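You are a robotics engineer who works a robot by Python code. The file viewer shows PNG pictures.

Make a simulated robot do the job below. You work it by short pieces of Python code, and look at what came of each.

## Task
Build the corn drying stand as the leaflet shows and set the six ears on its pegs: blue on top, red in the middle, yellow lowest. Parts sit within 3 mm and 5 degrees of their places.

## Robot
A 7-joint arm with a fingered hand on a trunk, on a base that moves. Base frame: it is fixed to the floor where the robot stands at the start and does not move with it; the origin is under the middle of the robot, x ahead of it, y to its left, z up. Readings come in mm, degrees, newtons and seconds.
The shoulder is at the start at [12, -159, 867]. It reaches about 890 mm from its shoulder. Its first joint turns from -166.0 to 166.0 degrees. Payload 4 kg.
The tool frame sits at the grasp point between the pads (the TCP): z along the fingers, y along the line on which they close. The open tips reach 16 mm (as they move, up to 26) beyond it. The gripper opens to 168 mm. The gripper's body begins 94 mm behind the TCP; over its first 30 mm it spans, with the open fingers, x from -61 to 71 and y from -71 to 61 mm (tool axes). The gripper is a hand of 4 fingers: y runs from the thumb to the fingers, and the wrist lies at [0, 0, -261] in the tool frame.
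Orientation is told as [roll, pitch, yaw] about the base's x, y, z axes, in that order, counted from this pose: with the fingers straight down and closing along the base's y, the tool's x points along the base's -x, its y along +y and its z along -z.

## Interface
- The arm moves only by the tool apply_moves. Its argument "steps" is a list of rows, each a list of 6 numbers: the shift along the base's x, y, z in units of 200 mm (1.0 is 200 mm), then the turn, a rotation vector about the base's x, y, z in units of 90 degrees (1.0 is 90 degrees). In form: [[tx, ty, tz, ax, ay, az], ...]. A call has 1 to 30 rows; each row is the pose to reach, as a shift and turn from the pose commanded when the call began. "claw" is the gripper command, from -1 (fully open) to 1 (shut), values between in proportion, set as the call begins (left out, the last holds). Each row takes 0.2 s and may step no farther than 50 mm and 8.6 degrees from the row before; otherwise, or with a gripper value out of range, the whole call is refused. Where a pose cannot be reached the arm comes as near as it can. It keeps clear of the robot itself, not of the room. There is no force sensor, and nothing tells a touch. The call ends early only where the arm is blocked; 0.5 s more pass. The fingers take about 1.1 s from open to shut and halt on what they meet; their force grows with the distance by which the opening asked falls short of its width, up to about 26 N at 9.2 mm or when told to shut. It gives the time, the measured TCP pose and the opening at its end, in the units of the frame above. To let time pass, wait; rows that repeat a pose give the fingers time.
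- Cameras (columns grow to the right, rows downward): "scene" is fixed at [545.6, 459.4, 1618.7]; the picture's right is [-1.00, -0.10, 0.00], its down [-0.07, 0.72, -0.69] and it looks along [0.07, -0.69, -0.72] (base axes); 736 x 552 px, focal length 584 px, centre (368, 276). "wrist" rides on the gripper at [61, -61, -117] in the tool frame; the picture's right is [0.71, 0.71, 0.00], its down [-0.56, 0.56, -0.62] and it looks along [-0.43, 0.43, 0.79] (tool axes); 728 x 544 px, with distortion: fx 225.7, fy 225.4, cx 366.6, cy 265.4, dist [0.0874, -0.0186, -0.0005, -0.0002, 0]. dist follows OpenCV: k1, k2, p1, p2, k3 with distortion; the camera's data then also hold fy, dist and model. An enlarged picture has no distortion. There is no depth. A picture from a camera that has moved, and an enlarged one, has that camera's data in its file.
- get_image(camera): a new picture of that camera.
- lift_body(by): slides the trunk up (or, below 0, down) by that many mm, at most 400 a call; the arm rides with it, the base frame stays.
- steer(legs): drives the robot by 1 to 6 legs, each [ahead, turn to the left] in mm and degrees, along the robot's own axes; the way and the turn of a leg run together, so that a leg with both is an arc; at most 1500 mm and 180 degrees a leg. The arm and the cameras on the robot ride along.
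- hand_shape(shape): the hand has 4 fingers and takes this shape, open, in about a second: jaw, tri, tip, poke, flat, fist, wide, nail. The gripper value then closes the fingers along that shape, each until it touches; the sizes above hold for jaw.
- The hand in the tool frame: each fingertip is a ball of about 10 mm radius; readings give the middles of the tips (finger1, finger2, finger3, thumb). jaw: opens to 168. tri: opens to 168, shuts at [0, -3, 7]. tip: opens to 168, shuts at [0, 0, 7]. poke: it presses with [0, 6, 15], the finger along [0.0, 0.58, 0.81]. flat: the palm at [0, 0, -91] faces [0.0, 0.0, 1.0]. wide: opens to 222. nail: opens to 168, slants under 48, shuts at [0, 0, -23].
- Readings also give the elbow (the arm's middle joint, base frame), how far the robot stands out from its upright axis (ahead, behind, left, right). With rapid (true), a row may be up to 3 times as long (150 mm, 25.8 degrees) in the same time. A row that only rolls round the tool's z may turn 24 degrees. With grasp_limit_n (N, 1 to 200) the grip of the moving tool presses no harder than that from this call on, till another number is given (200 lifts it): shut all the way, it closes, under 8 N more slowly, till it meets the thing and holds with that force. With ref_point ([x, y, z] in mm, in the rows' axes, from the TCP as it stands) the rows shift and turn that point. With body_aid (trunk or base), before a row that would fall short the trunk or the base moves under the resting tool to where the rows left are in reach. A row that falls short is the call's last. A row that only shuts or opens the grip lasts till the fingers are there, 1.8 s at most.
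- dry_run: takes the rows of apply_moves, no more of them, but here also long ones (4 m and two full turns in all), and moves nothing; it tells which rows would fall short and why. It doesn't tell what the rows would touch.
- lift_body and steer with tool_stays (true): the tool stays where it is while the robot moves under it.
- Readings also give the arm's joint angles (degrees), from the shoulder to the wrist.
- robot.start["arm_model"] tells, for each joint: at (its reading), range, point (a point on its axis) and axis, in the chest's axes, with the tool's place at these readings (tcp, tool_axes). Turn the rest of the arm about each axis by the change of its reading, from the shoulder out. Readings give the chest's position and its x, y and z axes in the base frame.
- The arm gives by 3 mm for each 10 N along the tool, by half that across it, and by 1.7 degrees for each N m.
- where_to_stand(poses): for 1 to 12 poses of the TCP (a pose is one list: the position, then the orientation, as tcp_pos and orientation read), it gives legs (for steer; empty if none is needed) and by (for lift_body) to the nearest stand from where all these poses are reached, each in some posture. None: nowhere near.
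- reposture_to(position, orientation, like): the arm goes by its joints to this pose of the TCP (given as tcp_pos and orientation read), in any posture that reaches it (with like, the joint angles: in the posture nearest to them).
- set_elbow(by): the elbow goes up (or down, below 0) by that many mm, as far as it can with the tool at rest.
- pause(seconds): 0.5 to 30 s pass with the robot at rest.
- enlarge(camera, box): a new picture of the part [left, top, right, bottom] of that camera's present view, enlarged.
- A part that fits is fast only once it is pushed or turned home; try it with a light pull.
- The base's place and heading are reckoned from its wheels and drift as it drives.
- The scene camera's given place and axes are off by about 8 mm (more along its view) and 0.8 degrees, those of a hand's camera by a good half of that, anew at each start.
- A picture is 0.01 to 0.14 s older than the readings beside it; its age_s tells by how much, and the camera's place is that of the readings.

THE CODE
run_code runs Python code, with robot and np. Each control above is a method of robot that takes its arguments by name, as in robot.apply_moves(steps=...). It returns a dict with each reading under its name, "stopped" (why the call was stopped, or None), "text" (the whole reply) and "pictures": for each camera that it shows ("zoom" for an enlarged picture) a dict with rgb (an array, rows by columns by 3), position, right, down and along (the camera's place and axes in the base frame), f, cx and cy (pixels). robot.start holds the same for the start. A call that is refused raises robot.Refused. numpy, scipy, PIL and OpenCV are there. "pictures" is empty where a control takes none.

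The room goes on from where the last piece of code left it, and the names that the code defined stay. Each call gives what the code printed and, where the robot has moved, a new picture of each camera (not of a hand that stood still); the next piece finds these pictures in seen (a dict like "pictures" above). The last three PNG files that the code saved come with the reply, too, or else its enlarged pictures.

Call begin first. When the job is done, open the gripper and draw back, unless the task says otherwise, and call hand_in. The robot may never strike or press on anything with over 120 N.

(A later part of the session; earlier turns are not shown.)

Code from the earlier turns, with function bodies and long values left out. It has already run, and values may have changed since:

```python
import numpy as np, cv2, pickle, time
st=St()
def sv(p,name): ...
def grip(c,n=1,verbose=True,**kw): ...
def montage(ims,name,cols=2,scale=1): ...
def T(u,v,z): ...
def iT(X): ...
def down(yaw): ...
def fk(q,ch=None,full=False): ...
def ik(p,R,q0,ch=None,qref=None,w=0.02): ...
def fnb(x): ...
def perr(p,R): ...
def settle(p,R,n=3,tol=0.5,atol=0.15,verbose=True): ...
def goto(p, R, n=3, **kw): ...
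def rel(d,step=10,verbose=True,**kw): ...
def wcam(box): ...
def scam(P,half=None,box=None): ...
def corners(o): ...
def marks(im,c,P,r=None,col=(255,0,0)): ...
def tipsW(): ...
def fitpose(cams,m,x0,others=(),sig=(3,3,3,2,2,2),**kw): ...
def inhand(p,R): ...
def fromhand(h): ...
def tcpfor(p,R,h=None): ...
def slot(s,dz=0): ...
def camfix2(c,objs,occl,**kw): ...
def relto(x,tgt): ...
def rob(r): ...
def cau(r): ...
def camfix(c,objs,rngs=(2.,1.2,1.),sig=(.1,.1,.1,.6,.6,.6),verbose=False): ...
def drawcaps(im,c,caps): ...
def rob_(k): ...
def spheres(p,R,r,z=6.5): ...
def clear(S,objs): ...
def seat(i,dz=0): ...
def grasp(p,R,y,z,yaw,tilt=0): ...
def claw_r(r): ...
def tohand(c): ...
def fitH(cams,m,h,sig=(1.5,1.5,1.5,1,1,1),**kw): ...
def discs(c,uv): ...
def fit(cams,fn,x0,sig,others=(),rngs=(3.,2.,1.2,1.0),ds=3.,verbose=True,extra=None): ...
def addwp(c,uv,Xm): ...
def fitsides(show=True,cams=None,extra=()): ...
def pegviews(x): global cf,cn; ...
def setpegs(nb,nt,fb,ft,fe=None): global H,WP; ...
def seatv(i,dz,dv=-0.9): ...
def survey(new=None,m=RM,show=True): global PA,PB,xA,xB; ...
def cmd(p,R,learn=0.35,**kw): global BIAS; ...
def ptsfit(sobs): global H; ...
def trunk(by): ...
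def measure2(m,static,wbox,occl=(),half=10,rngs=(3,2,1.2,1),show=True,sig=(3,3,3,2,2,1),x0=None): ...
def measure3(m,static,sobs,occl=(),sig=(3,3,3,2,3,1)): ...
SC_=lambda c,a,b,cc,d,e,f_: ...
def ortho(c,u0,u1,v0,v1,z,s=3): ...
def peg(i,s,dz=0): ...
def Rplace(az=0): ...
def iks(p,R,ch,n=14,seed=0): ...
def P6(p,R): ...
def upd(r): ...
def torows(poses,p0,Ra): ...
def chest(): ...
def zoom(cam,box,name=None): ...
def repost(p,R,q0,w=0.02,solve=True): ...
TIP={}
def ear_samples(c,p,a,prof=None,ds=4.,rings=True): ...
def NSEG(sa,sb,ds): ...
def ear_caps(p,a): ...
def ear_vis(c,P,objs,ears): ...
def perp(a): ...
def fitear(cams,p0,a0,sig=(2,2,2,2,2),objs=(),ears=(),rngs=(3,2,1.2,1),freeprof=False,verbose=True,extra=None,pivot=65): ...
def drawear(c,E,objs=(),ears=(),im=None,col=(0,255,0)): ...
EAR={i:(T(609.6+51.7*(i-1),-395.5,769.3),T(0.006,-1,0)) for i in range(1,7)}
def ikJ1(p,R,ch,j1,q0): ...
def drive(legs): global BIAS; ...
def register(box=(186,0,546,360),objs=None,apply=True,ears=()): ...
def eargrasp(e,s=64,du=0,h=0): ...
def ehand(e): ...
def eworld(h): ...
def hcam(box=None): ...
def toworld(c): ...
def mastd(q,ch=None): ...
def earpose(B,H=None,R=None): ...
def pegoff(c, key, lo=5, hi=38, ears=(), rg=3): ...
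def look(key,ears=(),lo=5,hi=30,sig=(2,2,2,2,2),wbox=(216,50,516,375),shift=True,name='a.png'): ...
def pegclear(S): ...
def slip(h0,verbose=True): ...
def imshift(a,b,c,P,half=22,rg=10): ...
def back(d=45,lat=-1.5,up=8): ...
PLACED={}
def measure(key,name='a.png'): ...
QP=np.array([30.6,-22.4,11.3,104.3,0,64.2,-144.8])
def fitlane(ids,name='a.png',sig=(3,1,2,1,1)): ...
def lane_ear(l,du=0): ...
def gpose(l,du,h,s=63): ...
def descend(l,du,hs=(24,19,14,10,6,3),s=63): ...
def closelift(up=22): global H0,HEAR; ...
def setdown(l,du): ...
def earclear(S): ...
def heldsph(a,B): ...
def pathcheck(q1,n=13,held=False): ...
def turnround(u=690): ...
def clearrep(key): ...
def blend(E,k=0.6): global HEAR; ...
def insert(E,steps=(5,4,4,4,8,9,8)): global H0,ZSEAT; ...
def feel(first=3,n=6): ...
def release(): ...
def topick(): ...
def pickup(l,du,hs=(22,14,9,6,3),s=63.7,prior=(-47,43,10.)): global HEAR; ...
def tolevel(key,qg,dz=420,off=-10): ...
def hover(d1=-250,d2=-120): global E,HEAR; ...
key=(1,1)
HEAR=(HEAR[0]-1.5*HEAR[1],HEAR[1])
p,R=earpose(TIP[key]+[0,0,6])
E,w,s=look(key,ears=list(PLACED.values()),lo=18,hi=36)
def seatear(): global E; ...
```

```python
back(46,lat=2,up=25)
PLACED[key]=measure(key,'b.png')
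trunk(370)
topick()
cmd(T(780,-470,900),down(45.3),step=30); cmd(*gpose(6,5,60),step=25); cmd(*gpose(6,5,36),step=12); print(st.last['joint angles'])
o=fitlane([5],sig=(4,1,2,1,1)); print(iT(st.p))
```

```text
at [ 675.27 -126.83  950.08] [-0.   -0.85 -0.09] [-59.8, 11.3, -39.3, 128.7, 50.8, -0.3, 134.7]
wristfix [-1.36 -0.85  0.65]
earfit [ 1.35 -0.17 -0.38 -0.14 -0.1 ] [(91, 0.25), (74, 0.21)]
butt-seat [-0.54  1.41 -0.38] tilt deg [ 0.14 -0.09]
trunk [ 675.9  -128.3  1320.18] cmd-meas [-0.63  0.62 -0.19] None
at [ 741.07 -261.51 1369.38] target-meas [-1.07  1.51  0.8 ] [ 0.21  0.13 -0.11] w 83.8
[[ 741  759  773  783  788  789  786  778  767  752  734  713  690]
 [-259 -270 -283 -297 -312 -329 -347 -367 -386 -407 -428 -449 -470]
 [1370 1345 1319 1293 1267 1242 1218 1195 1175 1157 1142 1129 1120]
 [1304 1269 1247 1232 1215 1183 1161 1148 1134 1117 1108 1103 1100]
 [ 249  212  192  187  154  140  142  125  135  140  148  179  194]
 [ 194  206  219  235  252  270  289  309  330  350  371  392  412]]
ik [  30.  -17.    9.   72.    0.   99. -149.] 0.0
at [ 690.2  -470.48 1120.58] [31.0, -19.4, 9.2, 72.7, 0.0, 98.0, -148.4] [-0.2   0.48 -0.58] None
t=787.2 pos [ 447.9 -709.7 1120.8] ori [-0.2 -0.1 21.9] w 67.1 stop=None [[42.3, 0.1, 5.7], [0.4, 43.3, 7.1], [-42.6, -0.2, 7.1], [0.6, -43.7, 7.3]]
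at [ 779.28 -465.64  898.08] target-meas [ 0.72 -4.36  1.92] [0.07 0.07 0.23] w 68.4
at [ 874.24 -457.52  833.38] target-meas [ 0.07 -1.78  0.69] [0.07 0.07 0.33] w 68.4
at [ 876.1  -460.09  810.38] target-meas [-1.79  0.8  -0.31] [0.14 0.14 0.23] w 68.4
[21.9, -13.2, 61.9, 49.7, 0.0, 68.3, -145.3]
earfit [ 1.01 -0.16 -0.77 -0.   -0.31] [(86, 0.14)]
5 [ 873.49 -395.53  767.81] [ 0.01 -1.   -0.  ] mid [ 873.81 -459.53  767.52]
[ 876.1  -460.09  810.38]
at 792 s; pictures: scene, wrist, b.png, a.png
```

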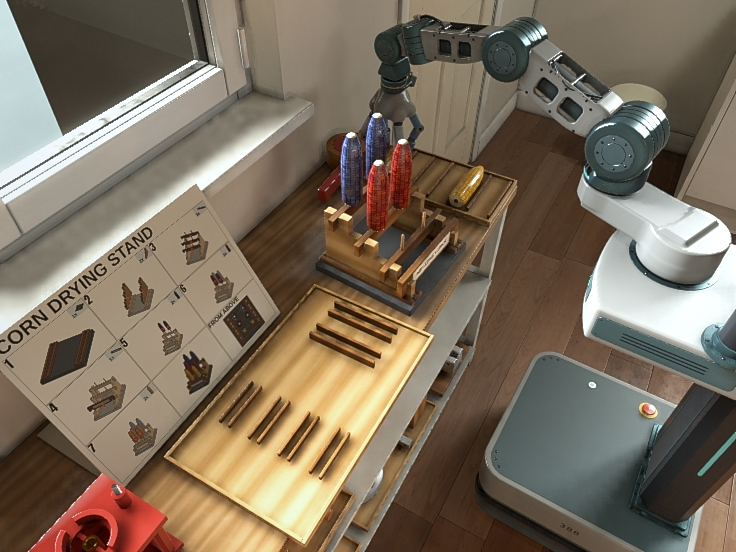

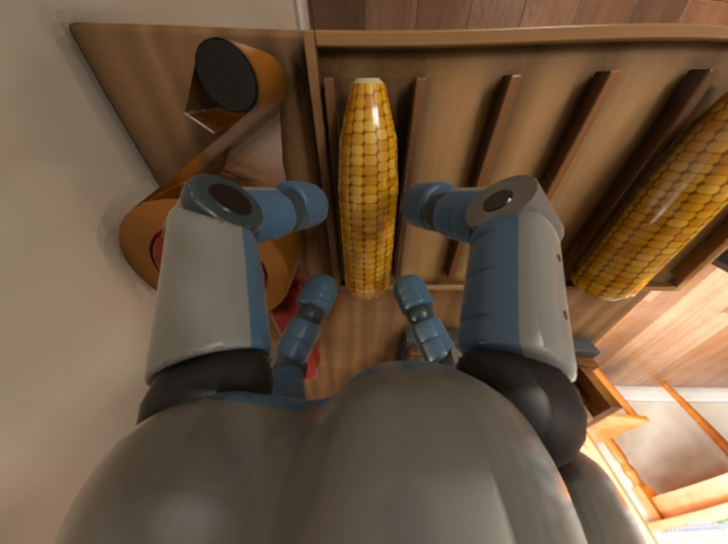

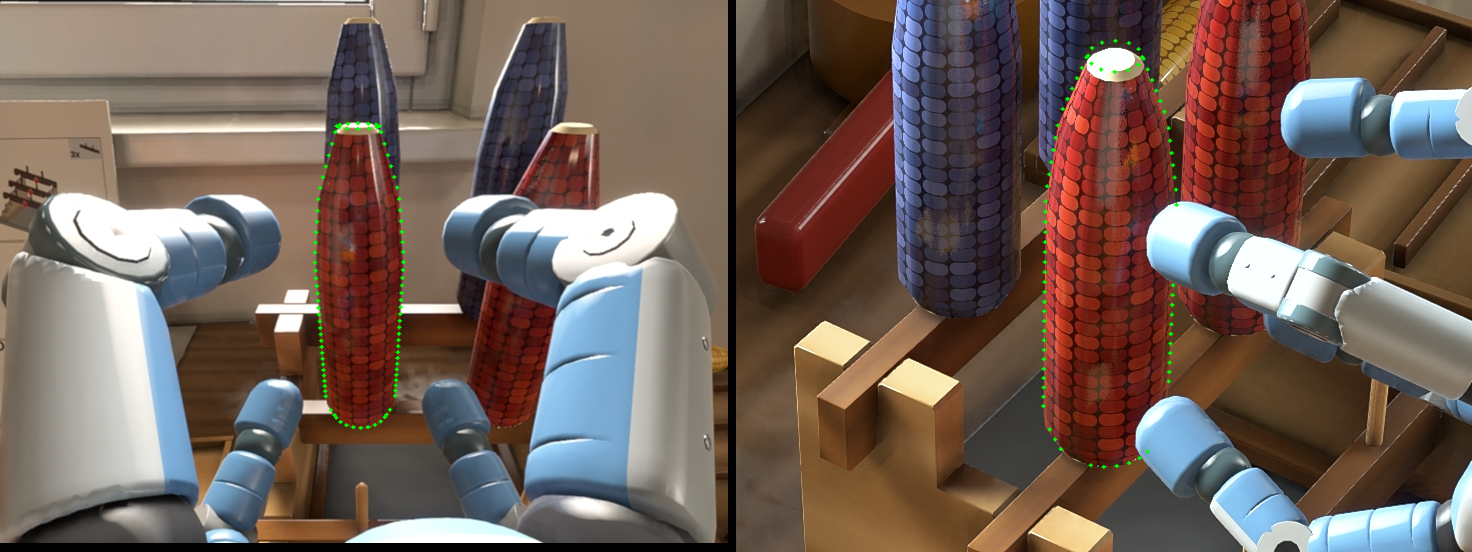

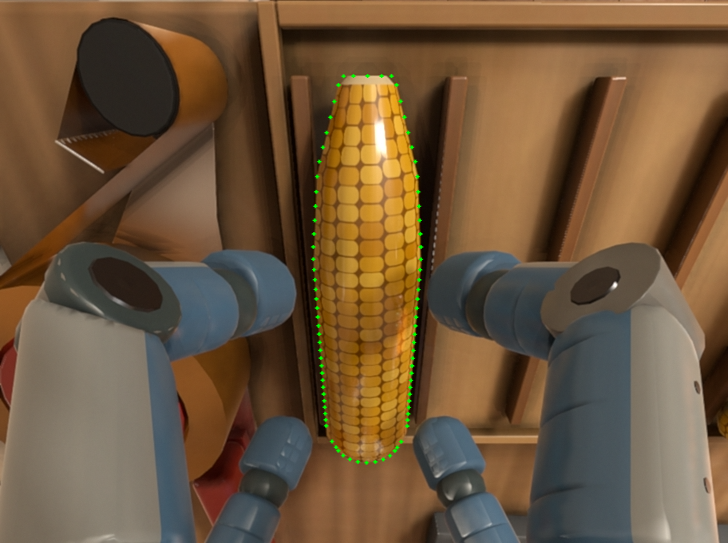

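```python
pickup(6,4.3,hs=(22,12,6,3),s=63.3,prior=(-45,45.5,10))
```

```text
at [ 872.58 -462.03  796.28] target-meas [ 1.03  2.44 -0.22] [0.14 0.14 0.23] w 68.4
at [ 872.42 -458.84  786.78] target-meas [ 1.2  -0.75 -0.72] [0.07 0.21 0.23] w 68.4
at [ 872.48 -460.01  781.08] target-meas [ 1.14  0.42 -1.02] [0.14 0.14 0.23] w 68.4
at [ 871.81 -458.45  775.88] target-meas [ 1.81 -1.15  1.18] [0.07 0.21 0.23] w 68.4
[[44.4, -0.9, 6.9], [0.0, 43.4, 7.3], [-44.4, 0.2, 7.1], [0.6, -43.7, 7.3]]
t=798.5 pos [ 619.4 -770.1  775.7] ori [-0.1 -0.1 21.9] w 60.3 stop=None [[38.4, -0.5, 5.7], [0.5, 37.3, 6.1], [-38.9, 0.0, 5.9], [0.5, -38.2, 6.5]]
[[38.4, -0.5, 5.7], [0.5, 37.3, 6.1], [-38.9, 0.0, 5.9], [0.5, -38.2, 6.5]] 60.5
at [ 872.57 -459.97  781.28] cmd-meas [-0.21  0.27  1.11] [0.07 0.21 0.23] w 60.5
slip px [(0, 0, 1.0), (0, 0, 1.0), (0, 0, 1.0), (0, 0, 1.0)]
[[38.4, -0.5, 5.7], [0.5, 37.3, 6.1], [-38.9, 0.0, 5.9], [0.5, -38.2, 6.5]]
at [ 873.57 -459.76  807.68] cmd-meas [-1.2   0.06 -0.29] [0.14 0.14 0.23] w 60.5
slip px [(0, 0, 0.95), (-1, 0, 0.97), (0, 0, 0.97), (0, 0, 0.91)]
[[38.4, -0.5, 5.7], [0.5, 37.3, 6.1], [-38.9, 0.0, 5.9], [0.5, -38.2, 6.5]]
earfit [ 0.19  0.68  0.16 -0.21 -0.  ] [(59, 0.14)]
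(array([-45.19,  45.08,   9.32]), array([ 0.71, -0.7 ,  0.  ]))
[ 873.59 -395.95  798.2 ] [-0. -1.  0.]
at 803 s; pictures: scene, wrist, a.png
```

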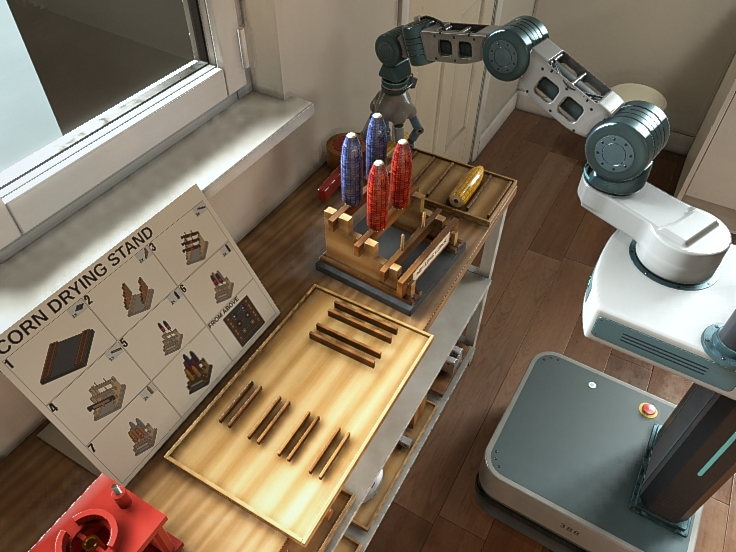

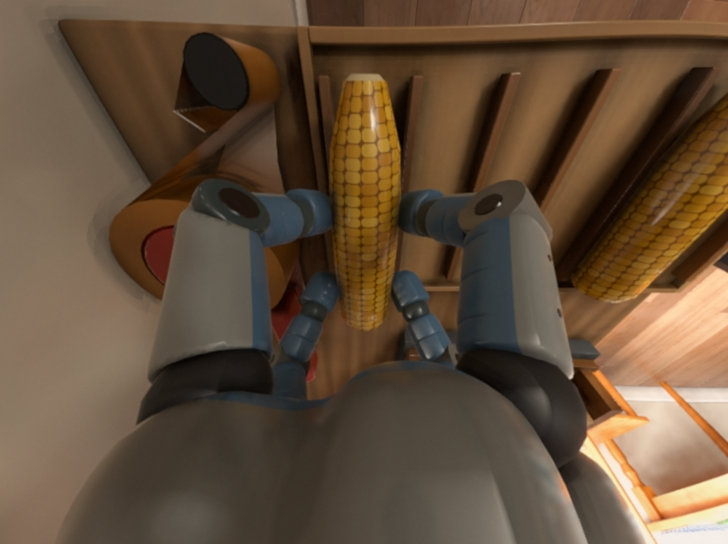

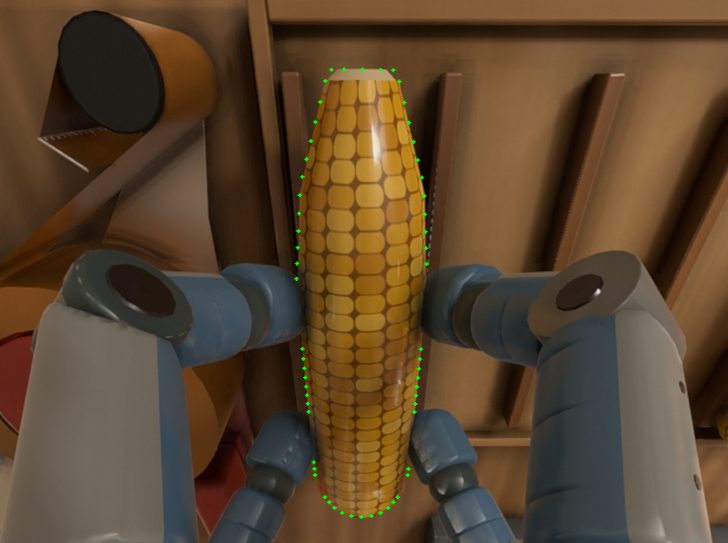

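```python
EAR.pop(5)
cmd(np.r_[st.p[:2],880],down(45),step=20); cmd(T(730,-470,900),down(45),step=25)
drive([[-70,0]]); print(st.last['robot x, y, heading'],st.last['fingertips'])
o=fitlane([2],sig=(4,2,3,1,1))
key=(2,-1); clearrep(key)
```

```text
at [ 872.7  -460.02  880.28] target-meas [ 0.87  0.26 -0.28] [ 0.07  0.21 -0.07] w 60.4
at [ 728.73 -471.07  899.48] target-meas [1.27 1.07 0.52] [ 0.14  0.28 -0.07] w 60.4
chest [  75.95 -296.66 1051.08] tcp [ 660.72 -470.48  899.28] None
[-46.8, -308.0, -24.9] [[38.4, -0.5, 5.7], [-0.6, 36.3, 6.1], [-37.2, 0.7, 6.3], [0.5, -38.2, 6.5]]
earfit [-1.07 -0.92 -1.67 -0.68  0.13] [(82, 0.37)]
2 [ 666.89 -396.16  769.08] [ 0.02 -1.   -0.01] mid [ 667.97 -460.15  768.3 ]
38 0 100 74.1 75 [90.6, 100.0, 34.2, 49.3]
38 0 50 37.8 38 [90.6, 100.0, 34.2, 49.2]
38 0 0 10.8 14 [90.6, 100.0, 34.2, 49.2]
38 20 5 17.4 21 [110.1, 118.5, 52.7, 64.8]
38 48 25 42.2 45 [137.7, 145.0, 79.5, 88.9]
50 0 100 71.6 73 [93.1, 97.1, 38.6, 44.0]
50 0 50 36.7 37 [93.1, 97.1, 38.6, 43.9]
50 0 0 7.7 22 [93.1, 97.1, 38.7, 43.9]
50 20 5 17.8 28 [112.4, 116.0, 56.3, 60.5]
50 48 25 43.7 48 [139.6, 142.9, 82.3, 85.5]
at 809 s; pictures: scene, wrist, a.png
```

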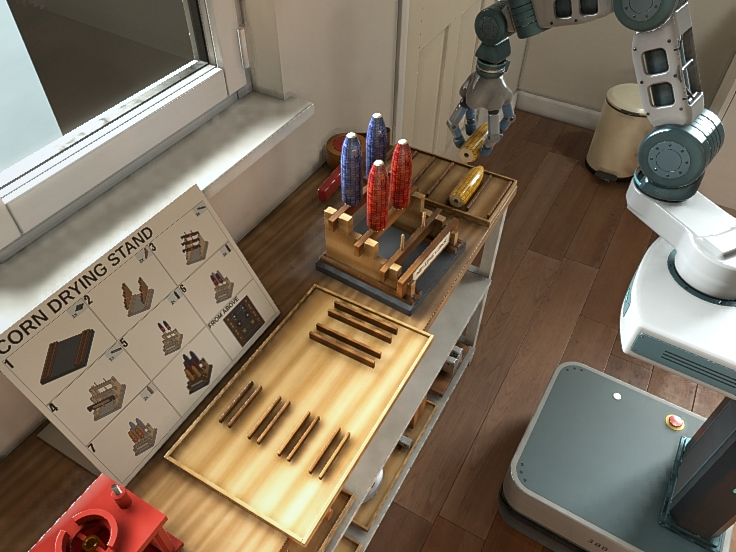

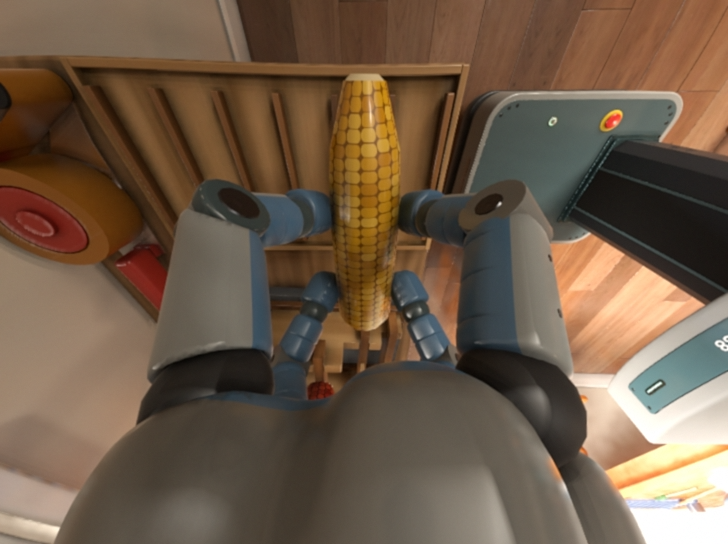

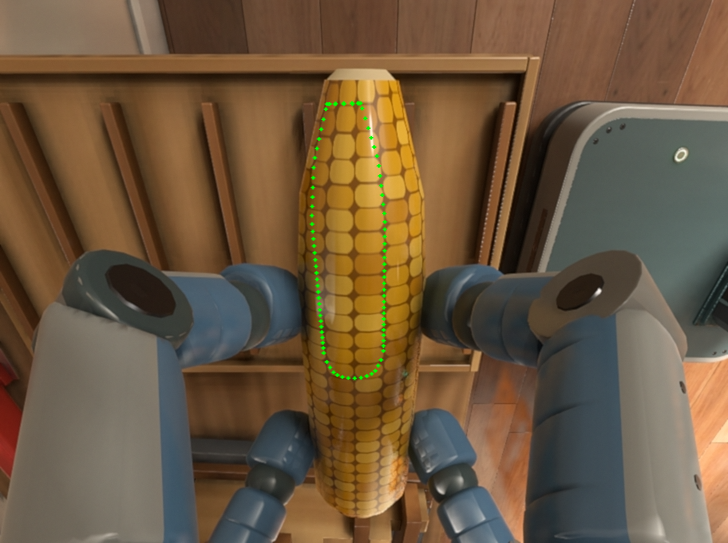

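```python
def tolevel(key,qg,dz=420,off=-10,u=690):
    turnround(u)
    pt=earpose(TIP[key]+T(off,0,dz))[0]; q1,e=ik(pt,Rplace(),np.array(qg,float)); print(q1.round(),e)
    q0=np.array(st.last['joint angles']); a,B=fk(q0+(q1-q0)*0.25); cmd(a,B,step=15,astep=4); print(st.last['joint angles'])
    pathcheck(q1,held=True); repost(pt,Rplace(),q1); print(st.last['fingertips'])
tolevel(key,[-35,8,-41,117,29,12,128],dz=455,u=625)
```

```text
at [ 659.56 -468.8   880.58] target-meas [ 1.15 -1.68 -0.58] [0.   0.14 0.23] w 60.5
at [ 625.34 -471.7   981.28] target-meas [-0.34  1.7  -1.28] [0.   0.14 0.23] w 60.5
at [ 623.95 -469.47  979.78] target-meas [ 1.05 -0.53  0.22] [ 0.05 -0.13 -0.07] w 60.5
at [ 624.53 -468.02  979.68] target-meas [ 0.47 -1.98  0.32] [-0.09  0.11 -0.17] w 60.5
at [ 624.71 -470.23  979.68] target-meas [0.29 0.23 0.32] [-0.12  0.07 -0.17] w 59.8
at [ 625.   -469.89  980.98] target-meas [-0.   -0.11 -0.98] [ 0.06 -0.08 -0.17] w 60.2
at [ 623.98 -469.78 1100.68] target-meas [ 1.02 -0.22 -0.68] [ 0.06 -0.08 -0.27] w 60.2
[1.0, 24.3, 9.7, 76.0, -0.9, 94.3, 118.6] [[38.4, -0.5, 5.7], [0.3, 38.8, 6.0], [-37.2, 0.7, 6.3], [0.5, -38.2, 6.5]]
slip px [(-2, 1, 0.74), (-2, 1, 0.94), (-1, 14, 0.45), (-1, 1, 0.5)]
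[-36.   9. -41. 115.  30.  15. 127.] 0.0011029097715364805
at [ 687.   -392.12 1146.38] target-meas [ 0.15 -0.43  1.24] [-0.02 -0.09  0.13] w 60.1
[2.6, 0.1, -3.7, 86.5, 20.4, 73.9, 116.4]
[[ 688  697  704  709  712  712  710  705  698  689  677  662  645]
 [-391 -375 -358 -342 -325 -308 -292 -276 -261 -247 -233 -221 -210]
 [1147 1163 1180 1198 1218 1238 1259 1280 1302 1324 1346 1367 1387]
 [1097 1108 1121 1136 1152 1170 1188 1208 1228 1249 1270 1291 1313]
 [ 146  144  142  138  140  148  160  171  186  204  225  247  272]
 [ 335  317  300  283  266  250  234  219  205  193  182  172  164]]
ik [-36.   9. -41. 115.  30.  14. 127.] 0.0
at [ 647.37 -212.09 1386.78] [-35.6, 8.1, -41.3, 114.9, 30.9, 13.9, 126.7] [-0.88  1.71 -0.51] None
[[38.4, -0.5, 5.7], [0.3, 38.8, 6.0], [-37.2, 0.7, 6.3], [0.5, -38.2, 6.5]]
at 829 s; pictures: scene, wrist, 1335_zoom.png
```

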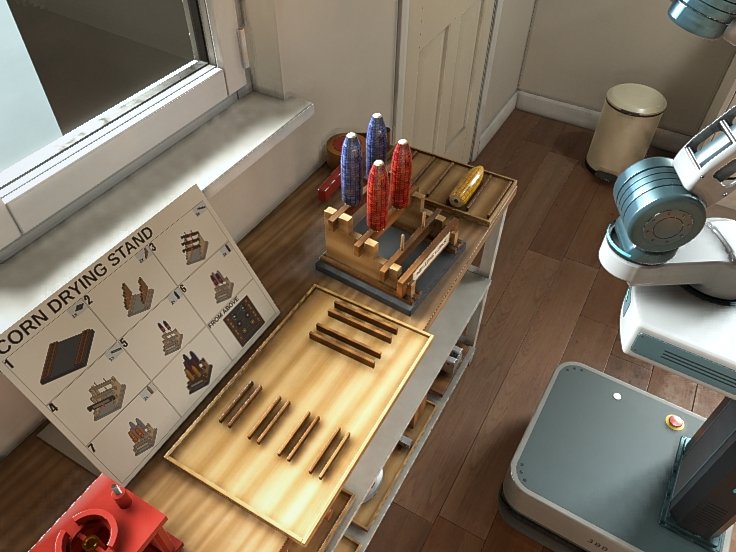

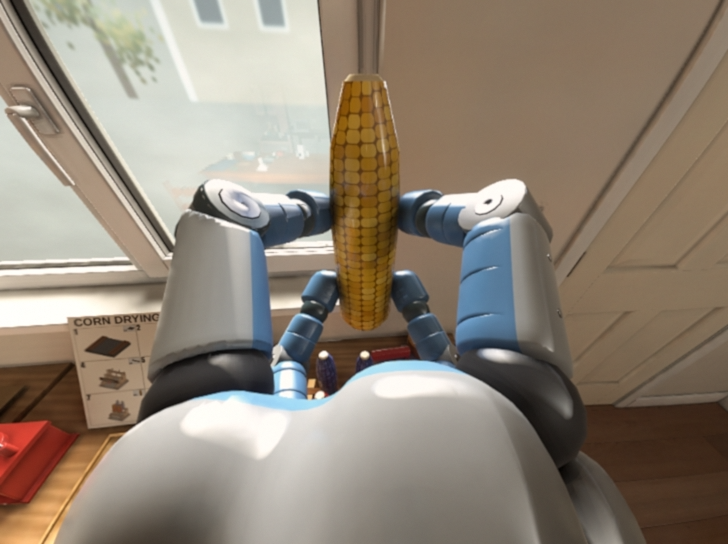

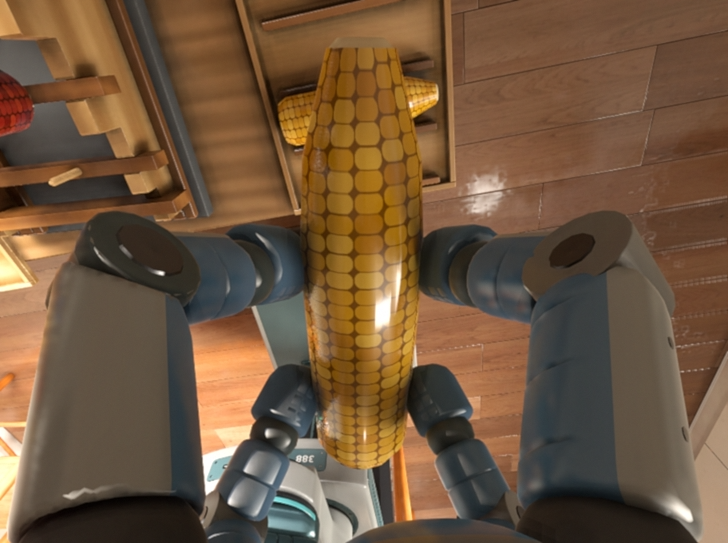

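```python
trunk(-285); h=hcam(); HEAR=fitear([h],*HEAR,sig=(2,2,2,2,2)); print(HEAR)
e=eworld(HEAR); print(iT(e[0]-TIP[key]))
s=scam(np.array([TIP[key]-[0,0,40],e[0]+153*e[1]]),half=8); im=drawear(s,[e]+list(PLACED.values()))
w=toworld(hcam((216,130,516,400))); im2=drawear(w,list(PLACED.values())); marks(im2,w,np.array(list(TIP.values())))
montage([im2,im],'a.png')
```

```text
trunk [ 647.38 -211.11 1101.98] cmd-meas [-0.89  0.72 -0.71] None
earfit [ 0.07 -1.31 -0.64  0.27 -1.48] [(60, 0.15)]
(array([-45.47,  45.68,   8.96]), array([ 0.71, -0.71,  0.03]))
[ -9.16  -0.73 170.14]
at 833 s; pictures: scene, wrist, a.png
```

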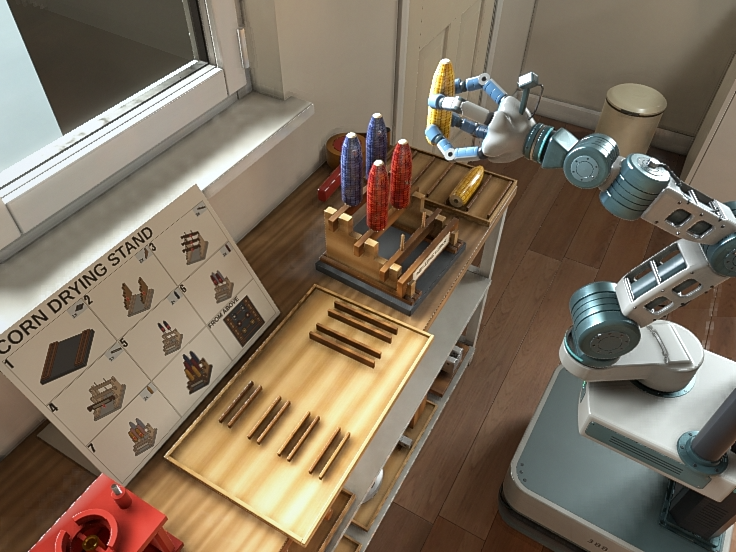

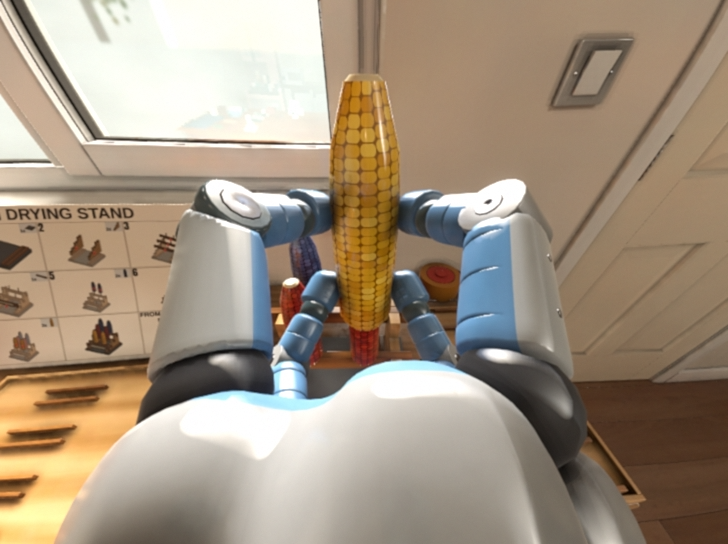

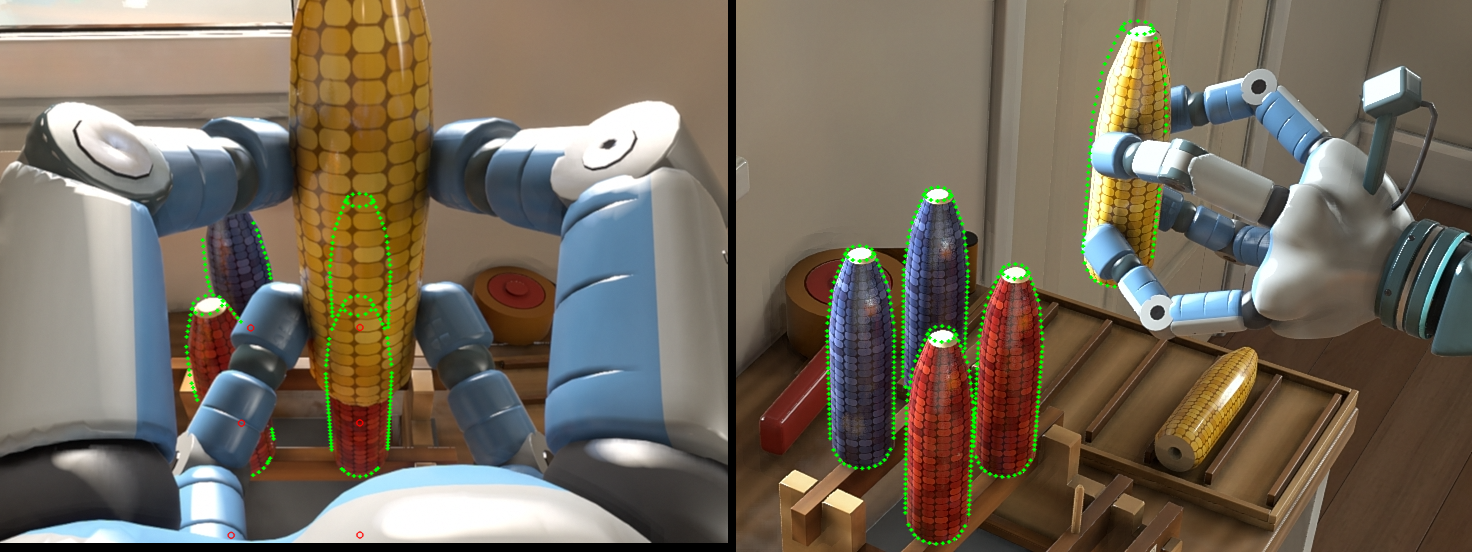

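```python
ax=np.array([HEAR[1][0],HEAR[1][1],0.003]); HEAR=(HEAR[0]+[0,0,0.8]-1.5*ax,ax/np.linalg.norm(ax))
trunk(-120); p,R=earpose(TIP[key]+[0,0,25]); cmd(p,R,step=8); print(st.last['joint angles'],mastd(np.array(st.last['joint angles'])))
E,w,s=look(key,ears=list(PLACED.values()))
```

```text
trunk [ 646.83 -209.82  981.38] cmd-meas [-0.34 -0.56 -0.11] None
at [ 658.45 -211.05  957.68] target-meas [-2.59  0.64  0.68] [0.06 0.11 0.05] w 59.8
[-33.9, 7.0, -41.4, 120.4, 29.6, 9.3, 129.6] 170
scenefix [-0.02 -0.02  0.02  0.03  0.06  0.1 ]
peg in wrist: off 0.2 width 6.0
peg in scene: off -0.1 width 6.2
earfit [0.4  1.33 0.26 0.15 0.07] [(60, 0.2), (69, 0.15)]
butt-tip [ 1.48 -0.82 24.6 ] axis [-0.  0.  1.]  by hand [ 2.71 -0.72 24.34]
at 836 s; pictures: scene, wrist, a.png
```

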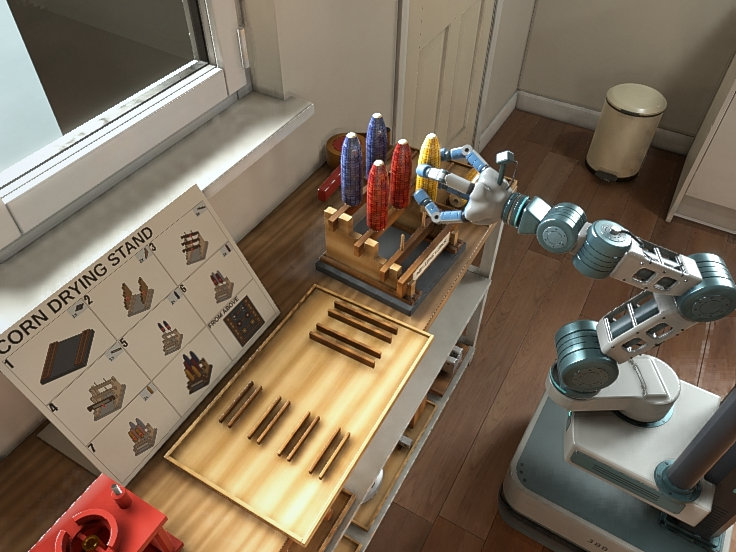

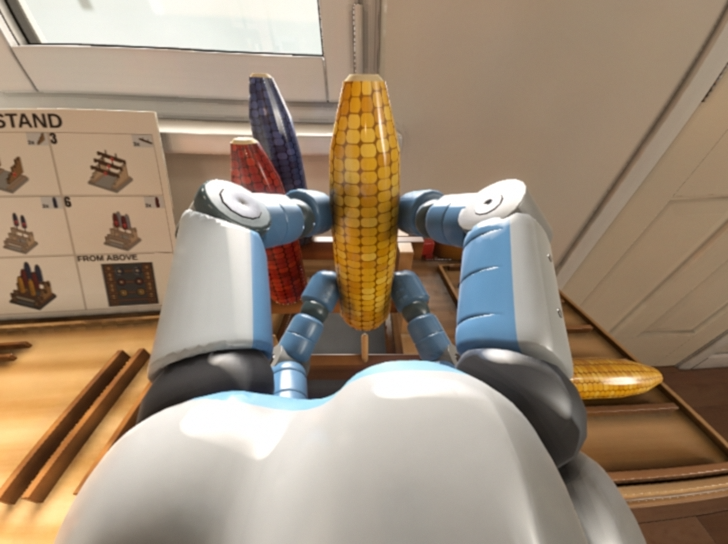

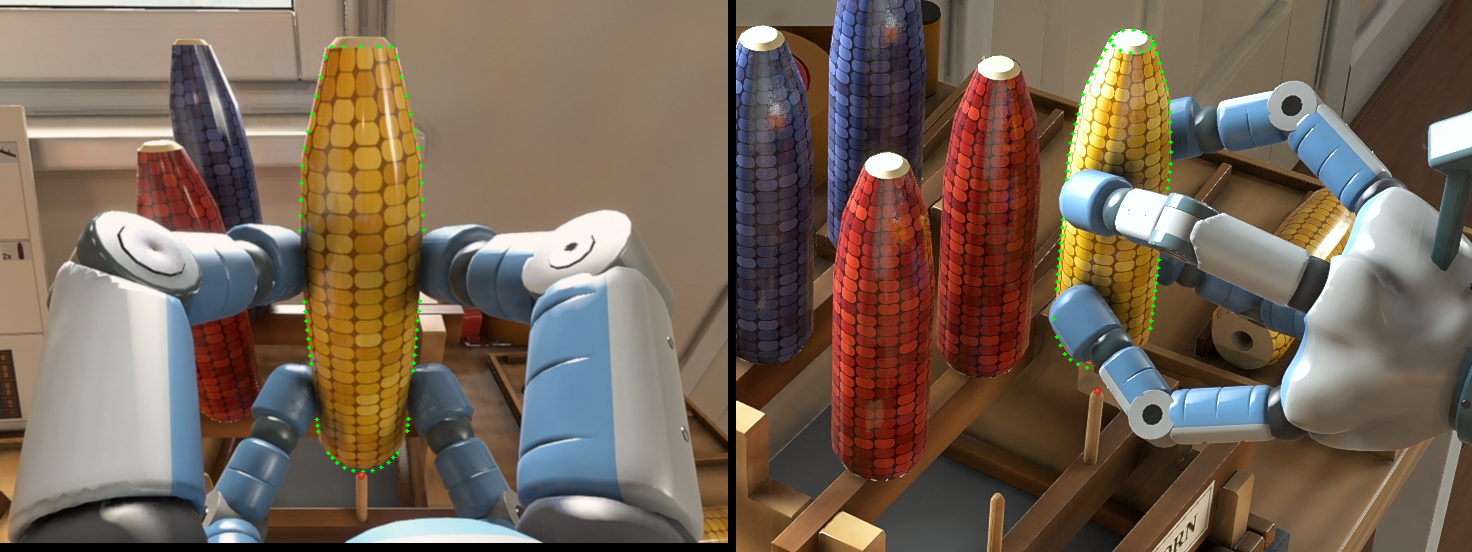

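```python
blend(E,0.6)
p,R=earpose(TIP[key]+[0,0,6]); cmd(p,R,step=7)
E,w,s=look(key,ears=list(PLACED.values()),lo=18,hi=36)
```

```text
at [ 657.83 -211.64  937.58] target-meas [-1.15  1.21  1.64] [0.13 0.18 0.05] w 59.8
scenefix [-0.02 -0.03  0.02  0.04  0.09  0.13]
peg in wrist: off 0.2 width 6.0
peg in scene: off -0.2 width 6.4
earfit [-0.03  0.35  0.12  0.02  0.1 ] [(60, 0.17), (71, 0.15)]
butt-tip [ 1.17 -1.31  4.51] axis [-0.  0.  1.]  by hand [ 1.36 -1.37  4.39]
at 838 s; pictures: scene, wrist, a.png
```

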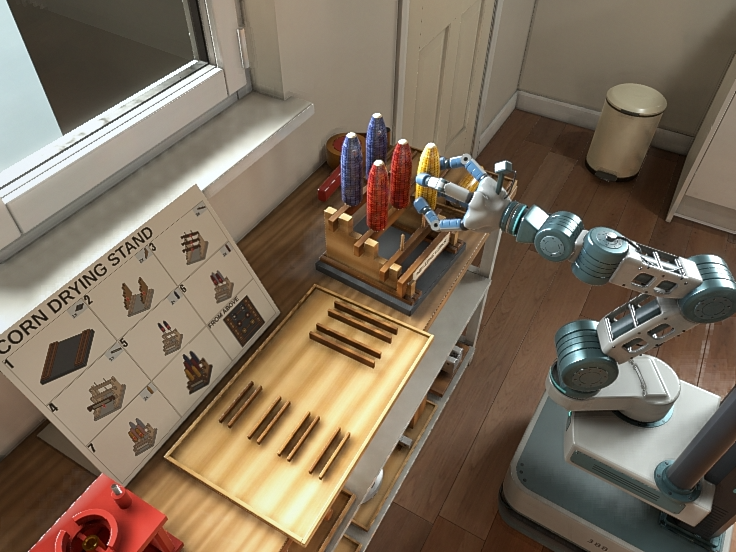

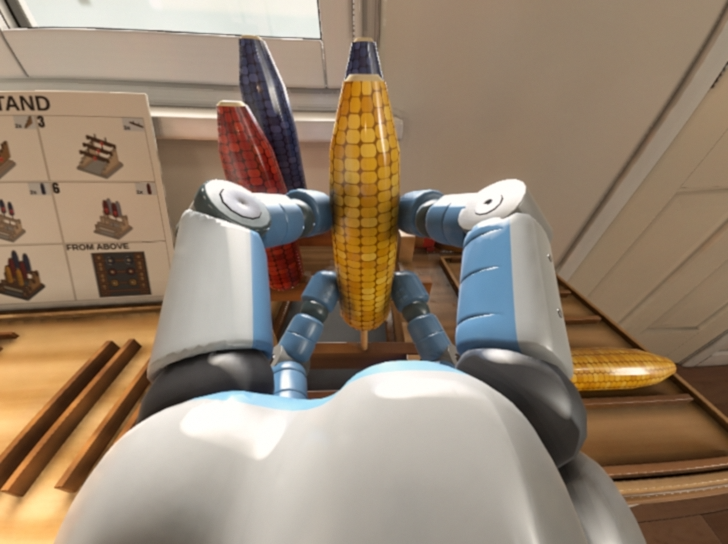

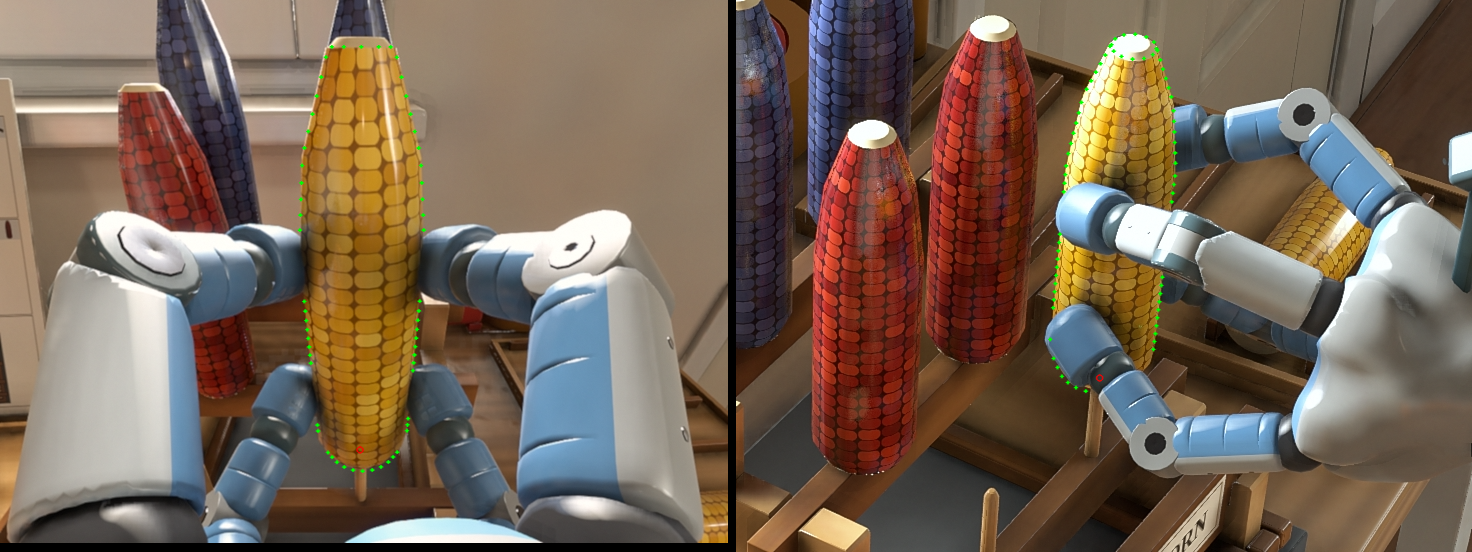

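```python
seatear()
```

```text
at [ 656.82 -210.55  938.48] cmd-meas [-1.05  0.56  0.88] [0.13 0.18 0.05] w 59.8
at [ 656.68 -211.48  935.18] cmd-meas [-0.9   1.5  -0.82] [0.13 0.18 0.05] w 59.8
slip px [(0, 0, 1.0), (0, 0, 1.0), (0, 0, 1.0), (0, 0, 1.0)]
at [ 655.58 -209.67  930.38] cmd-meas [ 0.2  -0.32 -0.02] [0.13 0.18 0.05] w 59.8
slip px [(0, 0, 1.0), (0, 0, 1.0), (0, 0, 1.0), (0, 0, 1.0)]
at [ 655.1  -210.85  924.68] cmd-meas [0.67 0.87 1.68] [0.13 0.18 0.05] w 59.8
slip px [(0, 0, 1.0), (0, 0, 1.0), (0, 0, 1.0), (0, 0, 1.0)]
at [ 656.14 -209.97  923.08] cmd-meas [-0.37 -0.01 -0.72] [0.13 0.18 0.05] w 59.8
slip px [(0, 0, 1.0), (0, 0, 1.0), (0, 0, 1.0), (0, 0, 1.0)]
at [ 655.63 -211.06  913.18] cmd-meas [0.15 1.08 1.18] [0.13 0.18 0.05] w 59.8
slip px [(0, 0, 1.0), (0, 0, 1.0), (0, 0, 1.0), (0, 0, 0.99)]
at [ 656.55 -211.43  905.28] cmd-meas [-0.77  1.44  0.08] [0.13 0.18 0.05] w 59.7
slip px [(0, 0, 1.0), (0, 0, 0.99), (0, 0, 0.99), (0, 0, 0.99)]
at [ 656.99 -209.93  897.28] cmd-meas [-1.22 -0.05  0.08] [0.13 0.18 0.05] w 59.7
slip px [(0, 0, 0.99), (0, 0, 0.99), (0, 0, 0.99), (0, 0, 0.99)]
to seat 6.7 [[38.4, -0.5, 5.7], [0.3, 38.8, 6.0], [-37.2, 0.7, 6.3], [0.5, -38.2, 6.5]]
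at [ 656.42 -210.61  892.58] cmd-meas [-0.64  0.63  0.49] [0.13 0.18 0.05] w 59.7
at [ 656.3  -209.57  891.38] cmd-meas [-0.52 -0.41  0.19] [0.13 0.18 0.05] w 59.7
  ear moved [-0.27  1.22] 0.99
at [ 656.19 -210.6   890.58] cmd-meas [-0.42  0.62 -0.51] [0.13 0.18 0.05] w 59.7
  ear moved [-0.21  1.18] 0.97
at [ 656.01 -210.68  890.38] cmd-meas [-0.23  0.7  -1.81] [0.04 0.26 0.08] w 59.7
  ear moved [0.28 0.13] 0.97
at [ 655.65 -210.61  890.18] cmd-meas [ 0.12  0.63 -3.11] [0.16 0.53 0.19] w 59.8
  ear moved [0.7  0.28] 0.97
seated
True -0.38606863335587605
scenefix [-0.01 -0.01  0.03  0.04  0.04  0.11]
earfit [-0.27 -0.27  0.28  0.01  0.17] [(60, 0.17), (68, 0.12)]
butt-tip [  0.11  -0.47 -42.66] axis [-0.01  0.    1.  ]  by hand [ -0.42  -0.4  -42.95]
at 852 s; pictures: scene, wrist, a.png
```

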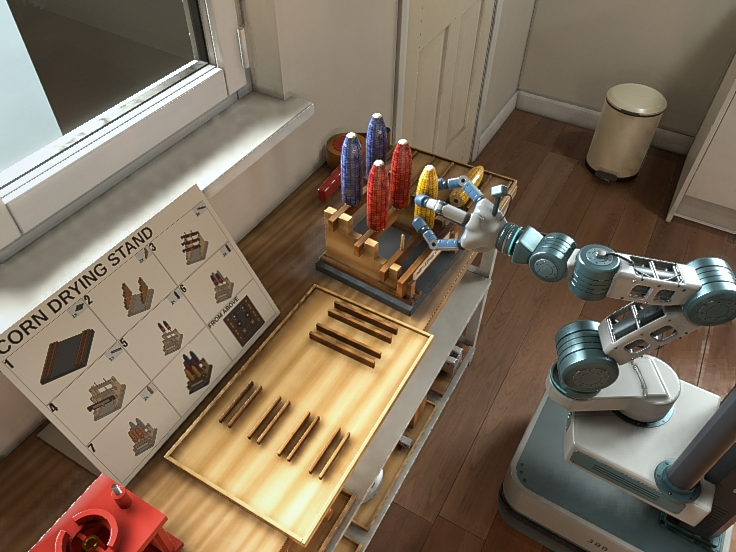

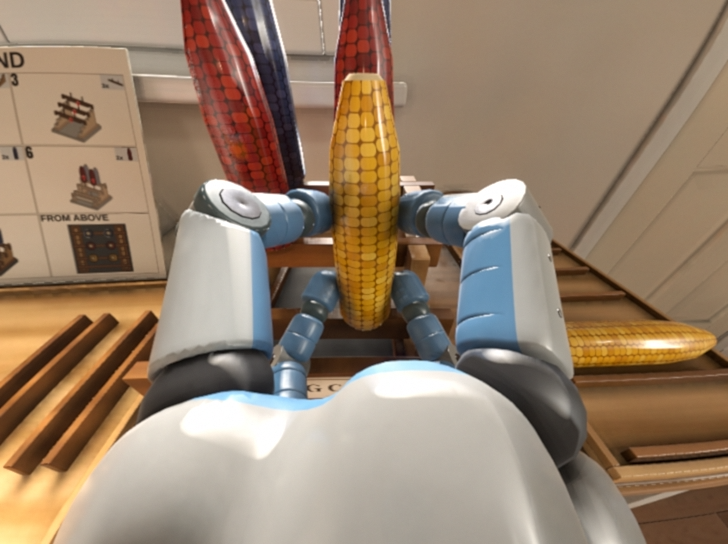

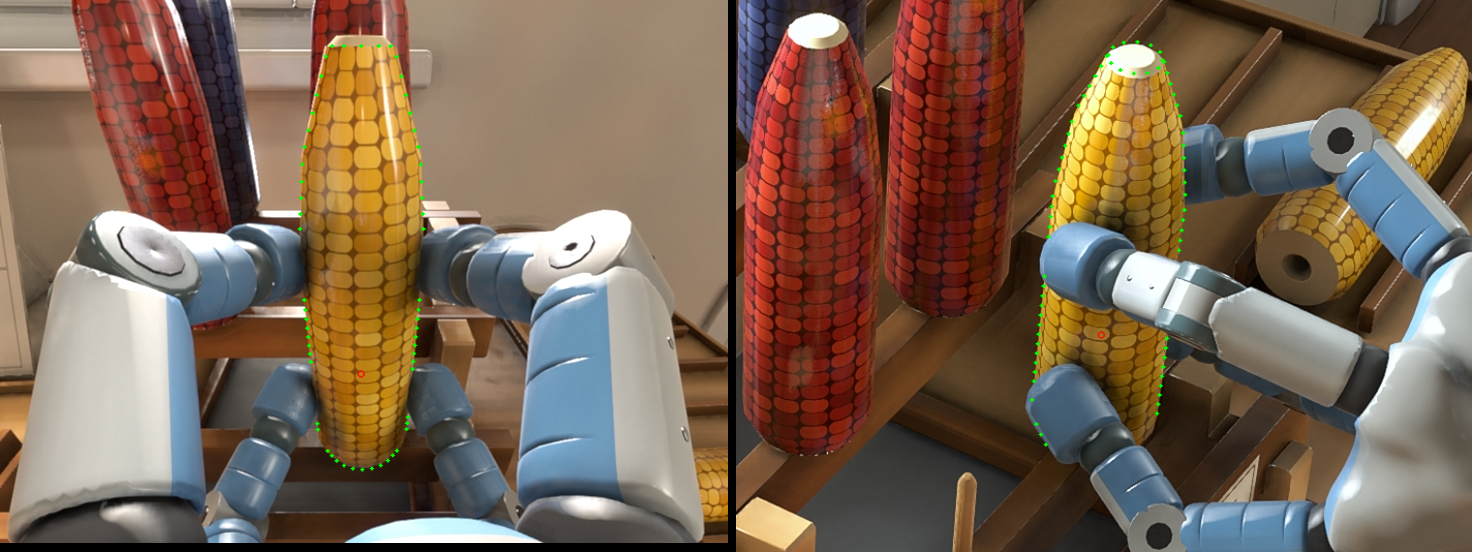

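```python
rel((0,0,2.5),step=2); grip(claw_r(46),n=2); grip(claw_r(50),n=2); sv(hcam((216,50,516,375)),'a.png')
```

```text
at [ 655.99 -210.9   890.78] cmd-meas [-0.22  0.92 -1.21] [0.13 0.11 0.12] w 59.7
t=854.6 pos [ 518.4 -459.   891.9] ori [-90.3  45.   62.6] w 75.8 stop=None [[46.2, 0.2, 6.3], [-0.5, 45.7, 6.1], [-47.0, -0.3, 5.7], [0.1, -47.9, 5.4]]
t=855.5 pos [ 518.4 -459.   891.8] ori [-90.3  45.   62.6] w 82.6 stop=None [[50.1, 0.3, 7.4], [0.7, 50.8, 5.9], [-49.8, -0.5, 5.5], [0.1, -50.3, 5.0]]
at 855 s; pictures: scene, wrist, a.png
```

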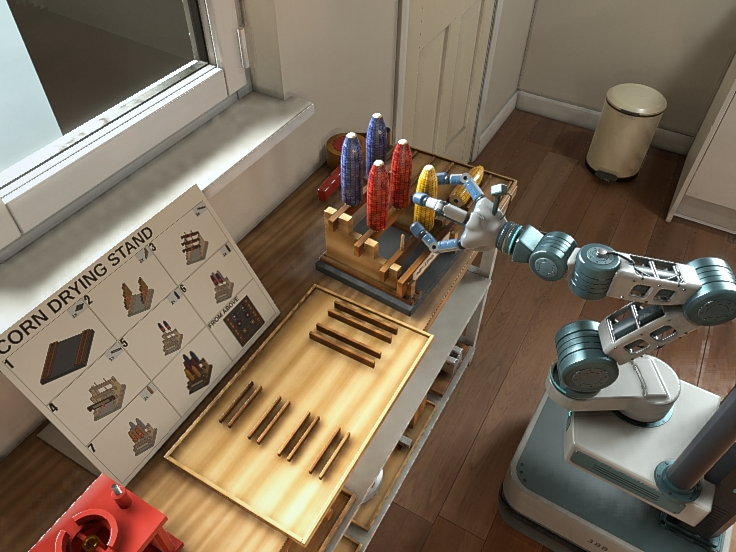

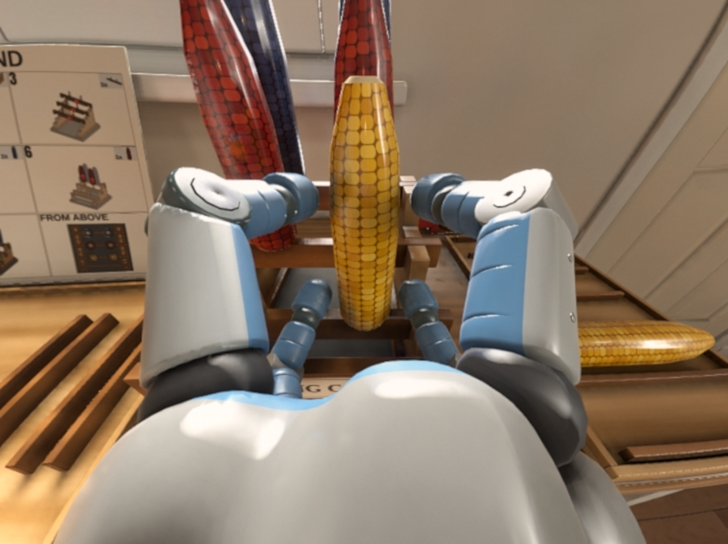

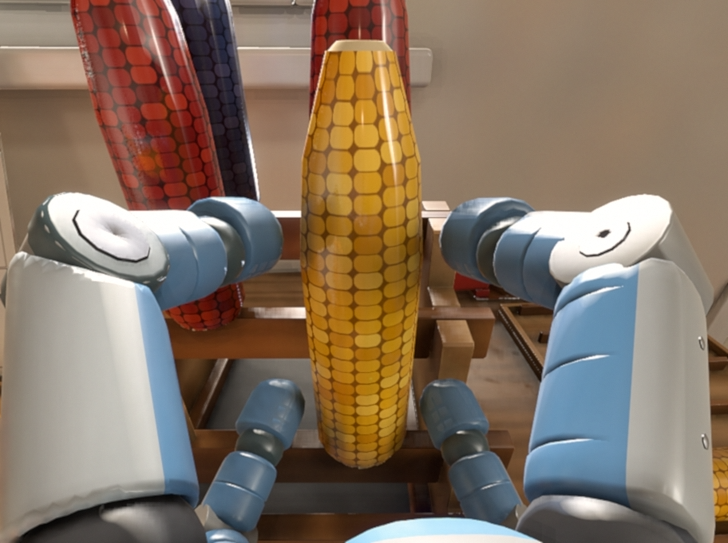

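```python
back(46,lat=0,up=25)
PLACED[key]=measure(key,'b.png')
trunk(200); trunk(205)
cmd(T(672,-260,st.p[2]+50),Rplace(),step=25)
pv=T(625,-470,1120); q1,e=ik(pv,down(45),QP); pathcheck(q1); repost(pv,down(45),q1); grip(claw_r(45))
cmd(T(660,-470,900),down(45.3),step=30); cmd(*gpose(2,5,60),step=25); cmd(*gpose(2,5,36),step=12); print(st.last['joint angles'])
o=fitlane([2],sig=(4,1,2,1,1)); print(iT(st.p))
```

```text
at [ 608.83 -206.18  914.38] [ 1.05 -0.68  0.19] [-41.9, 10.0, -52.9, 134.0, 34.5, 7.1, 130.0]
wristfix [-0.25 -0.02  0.83]
earfit [ 0.34  0.01 -0.99  0.25  0.08] [(91, 0.12), (78, 0.11)]
butt-seat [ 0.05  0.09 -0.99] tilt deg [-0.17  0.2 ]
trunk [ 609.23 -206.33 1113.68] cmd-meas [ 0.65 -0.52  0.89] None
trunk [ 610.3  -206.31 1318.78] cmd-meas [-0.42 -0.54  0.79] None
at [ 671.37 -259.03 1369.48] target-meas [ 0.63 -0.97 -0.7 ] [0.   0.07 0.06] w 82.7
[[ 671  689  703  713  719  720  718  711  700  686  668  648  625]
 [-260 -271 -284 -298 -314 -331 -349 -368 -388 -408 -429 -449 -470]
 [1368 1344 1319 1293 1267 1242 1218 1196 1176 1158 1142 1130 1120]
 [1303 1268 1246 1232 1215 1183 1162 1148 1134 1117 1108 1104 1100]
 [ 266  229  208  198  169  161  153  147  160  157  172  199  212]
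 [ 189  201  216  232  250  269  289  310  331  353  374  395  416]]
ik [  29.  -17.   10.   72.    0.   98. -149.] 0.0
at [ 625.74 -470.33 1120.78] [29.9, -17.9, 9.9, 71.8, 0.6, 98.3, -149.5] [-0.74  0.33 -0.78] None
t=871.9 pos [ 388.7 -684.2 1121. ] ori [ 0.  -0.2 22. ] w 71.8 stop=None [[44.7, 0.1, 5.2], [0.0, 44.8, 8.1], [-44.7, 0.0, 5.8], [-0.5, -45.3, 6.2]]
at [ 661.2  -470.6   899.48] target-meas [-1.2   0.6   0.52] [-0.21  0.07  0.13] w 72.5
at [ 666.78 -460.49  835.48] target-meas [ 0.14 -0.32 -1.41] [-0.14 -0.    0.13] w 72.5
at [ 665.88 -461.2   810.58] target-meas [ 1.03  0.38 -0.51] [-0.21  0.07  0.13] w 72.5
[37.9, -31.5, 34.5, 100.0, -0.1, 45.4, -143.2]
earfit [ 2.11 -0.06 -1.12  0.16 -0.31] [(86, 0.18)]
2 [ 664.66 -396.71  767.72] [ 0. -1. -0.] mid [ 664.81 -460.71  767.42]
[ 665.88 -461.2   810.58]
at 877 s; pictures: scene, wrist, b.png, a.png
```

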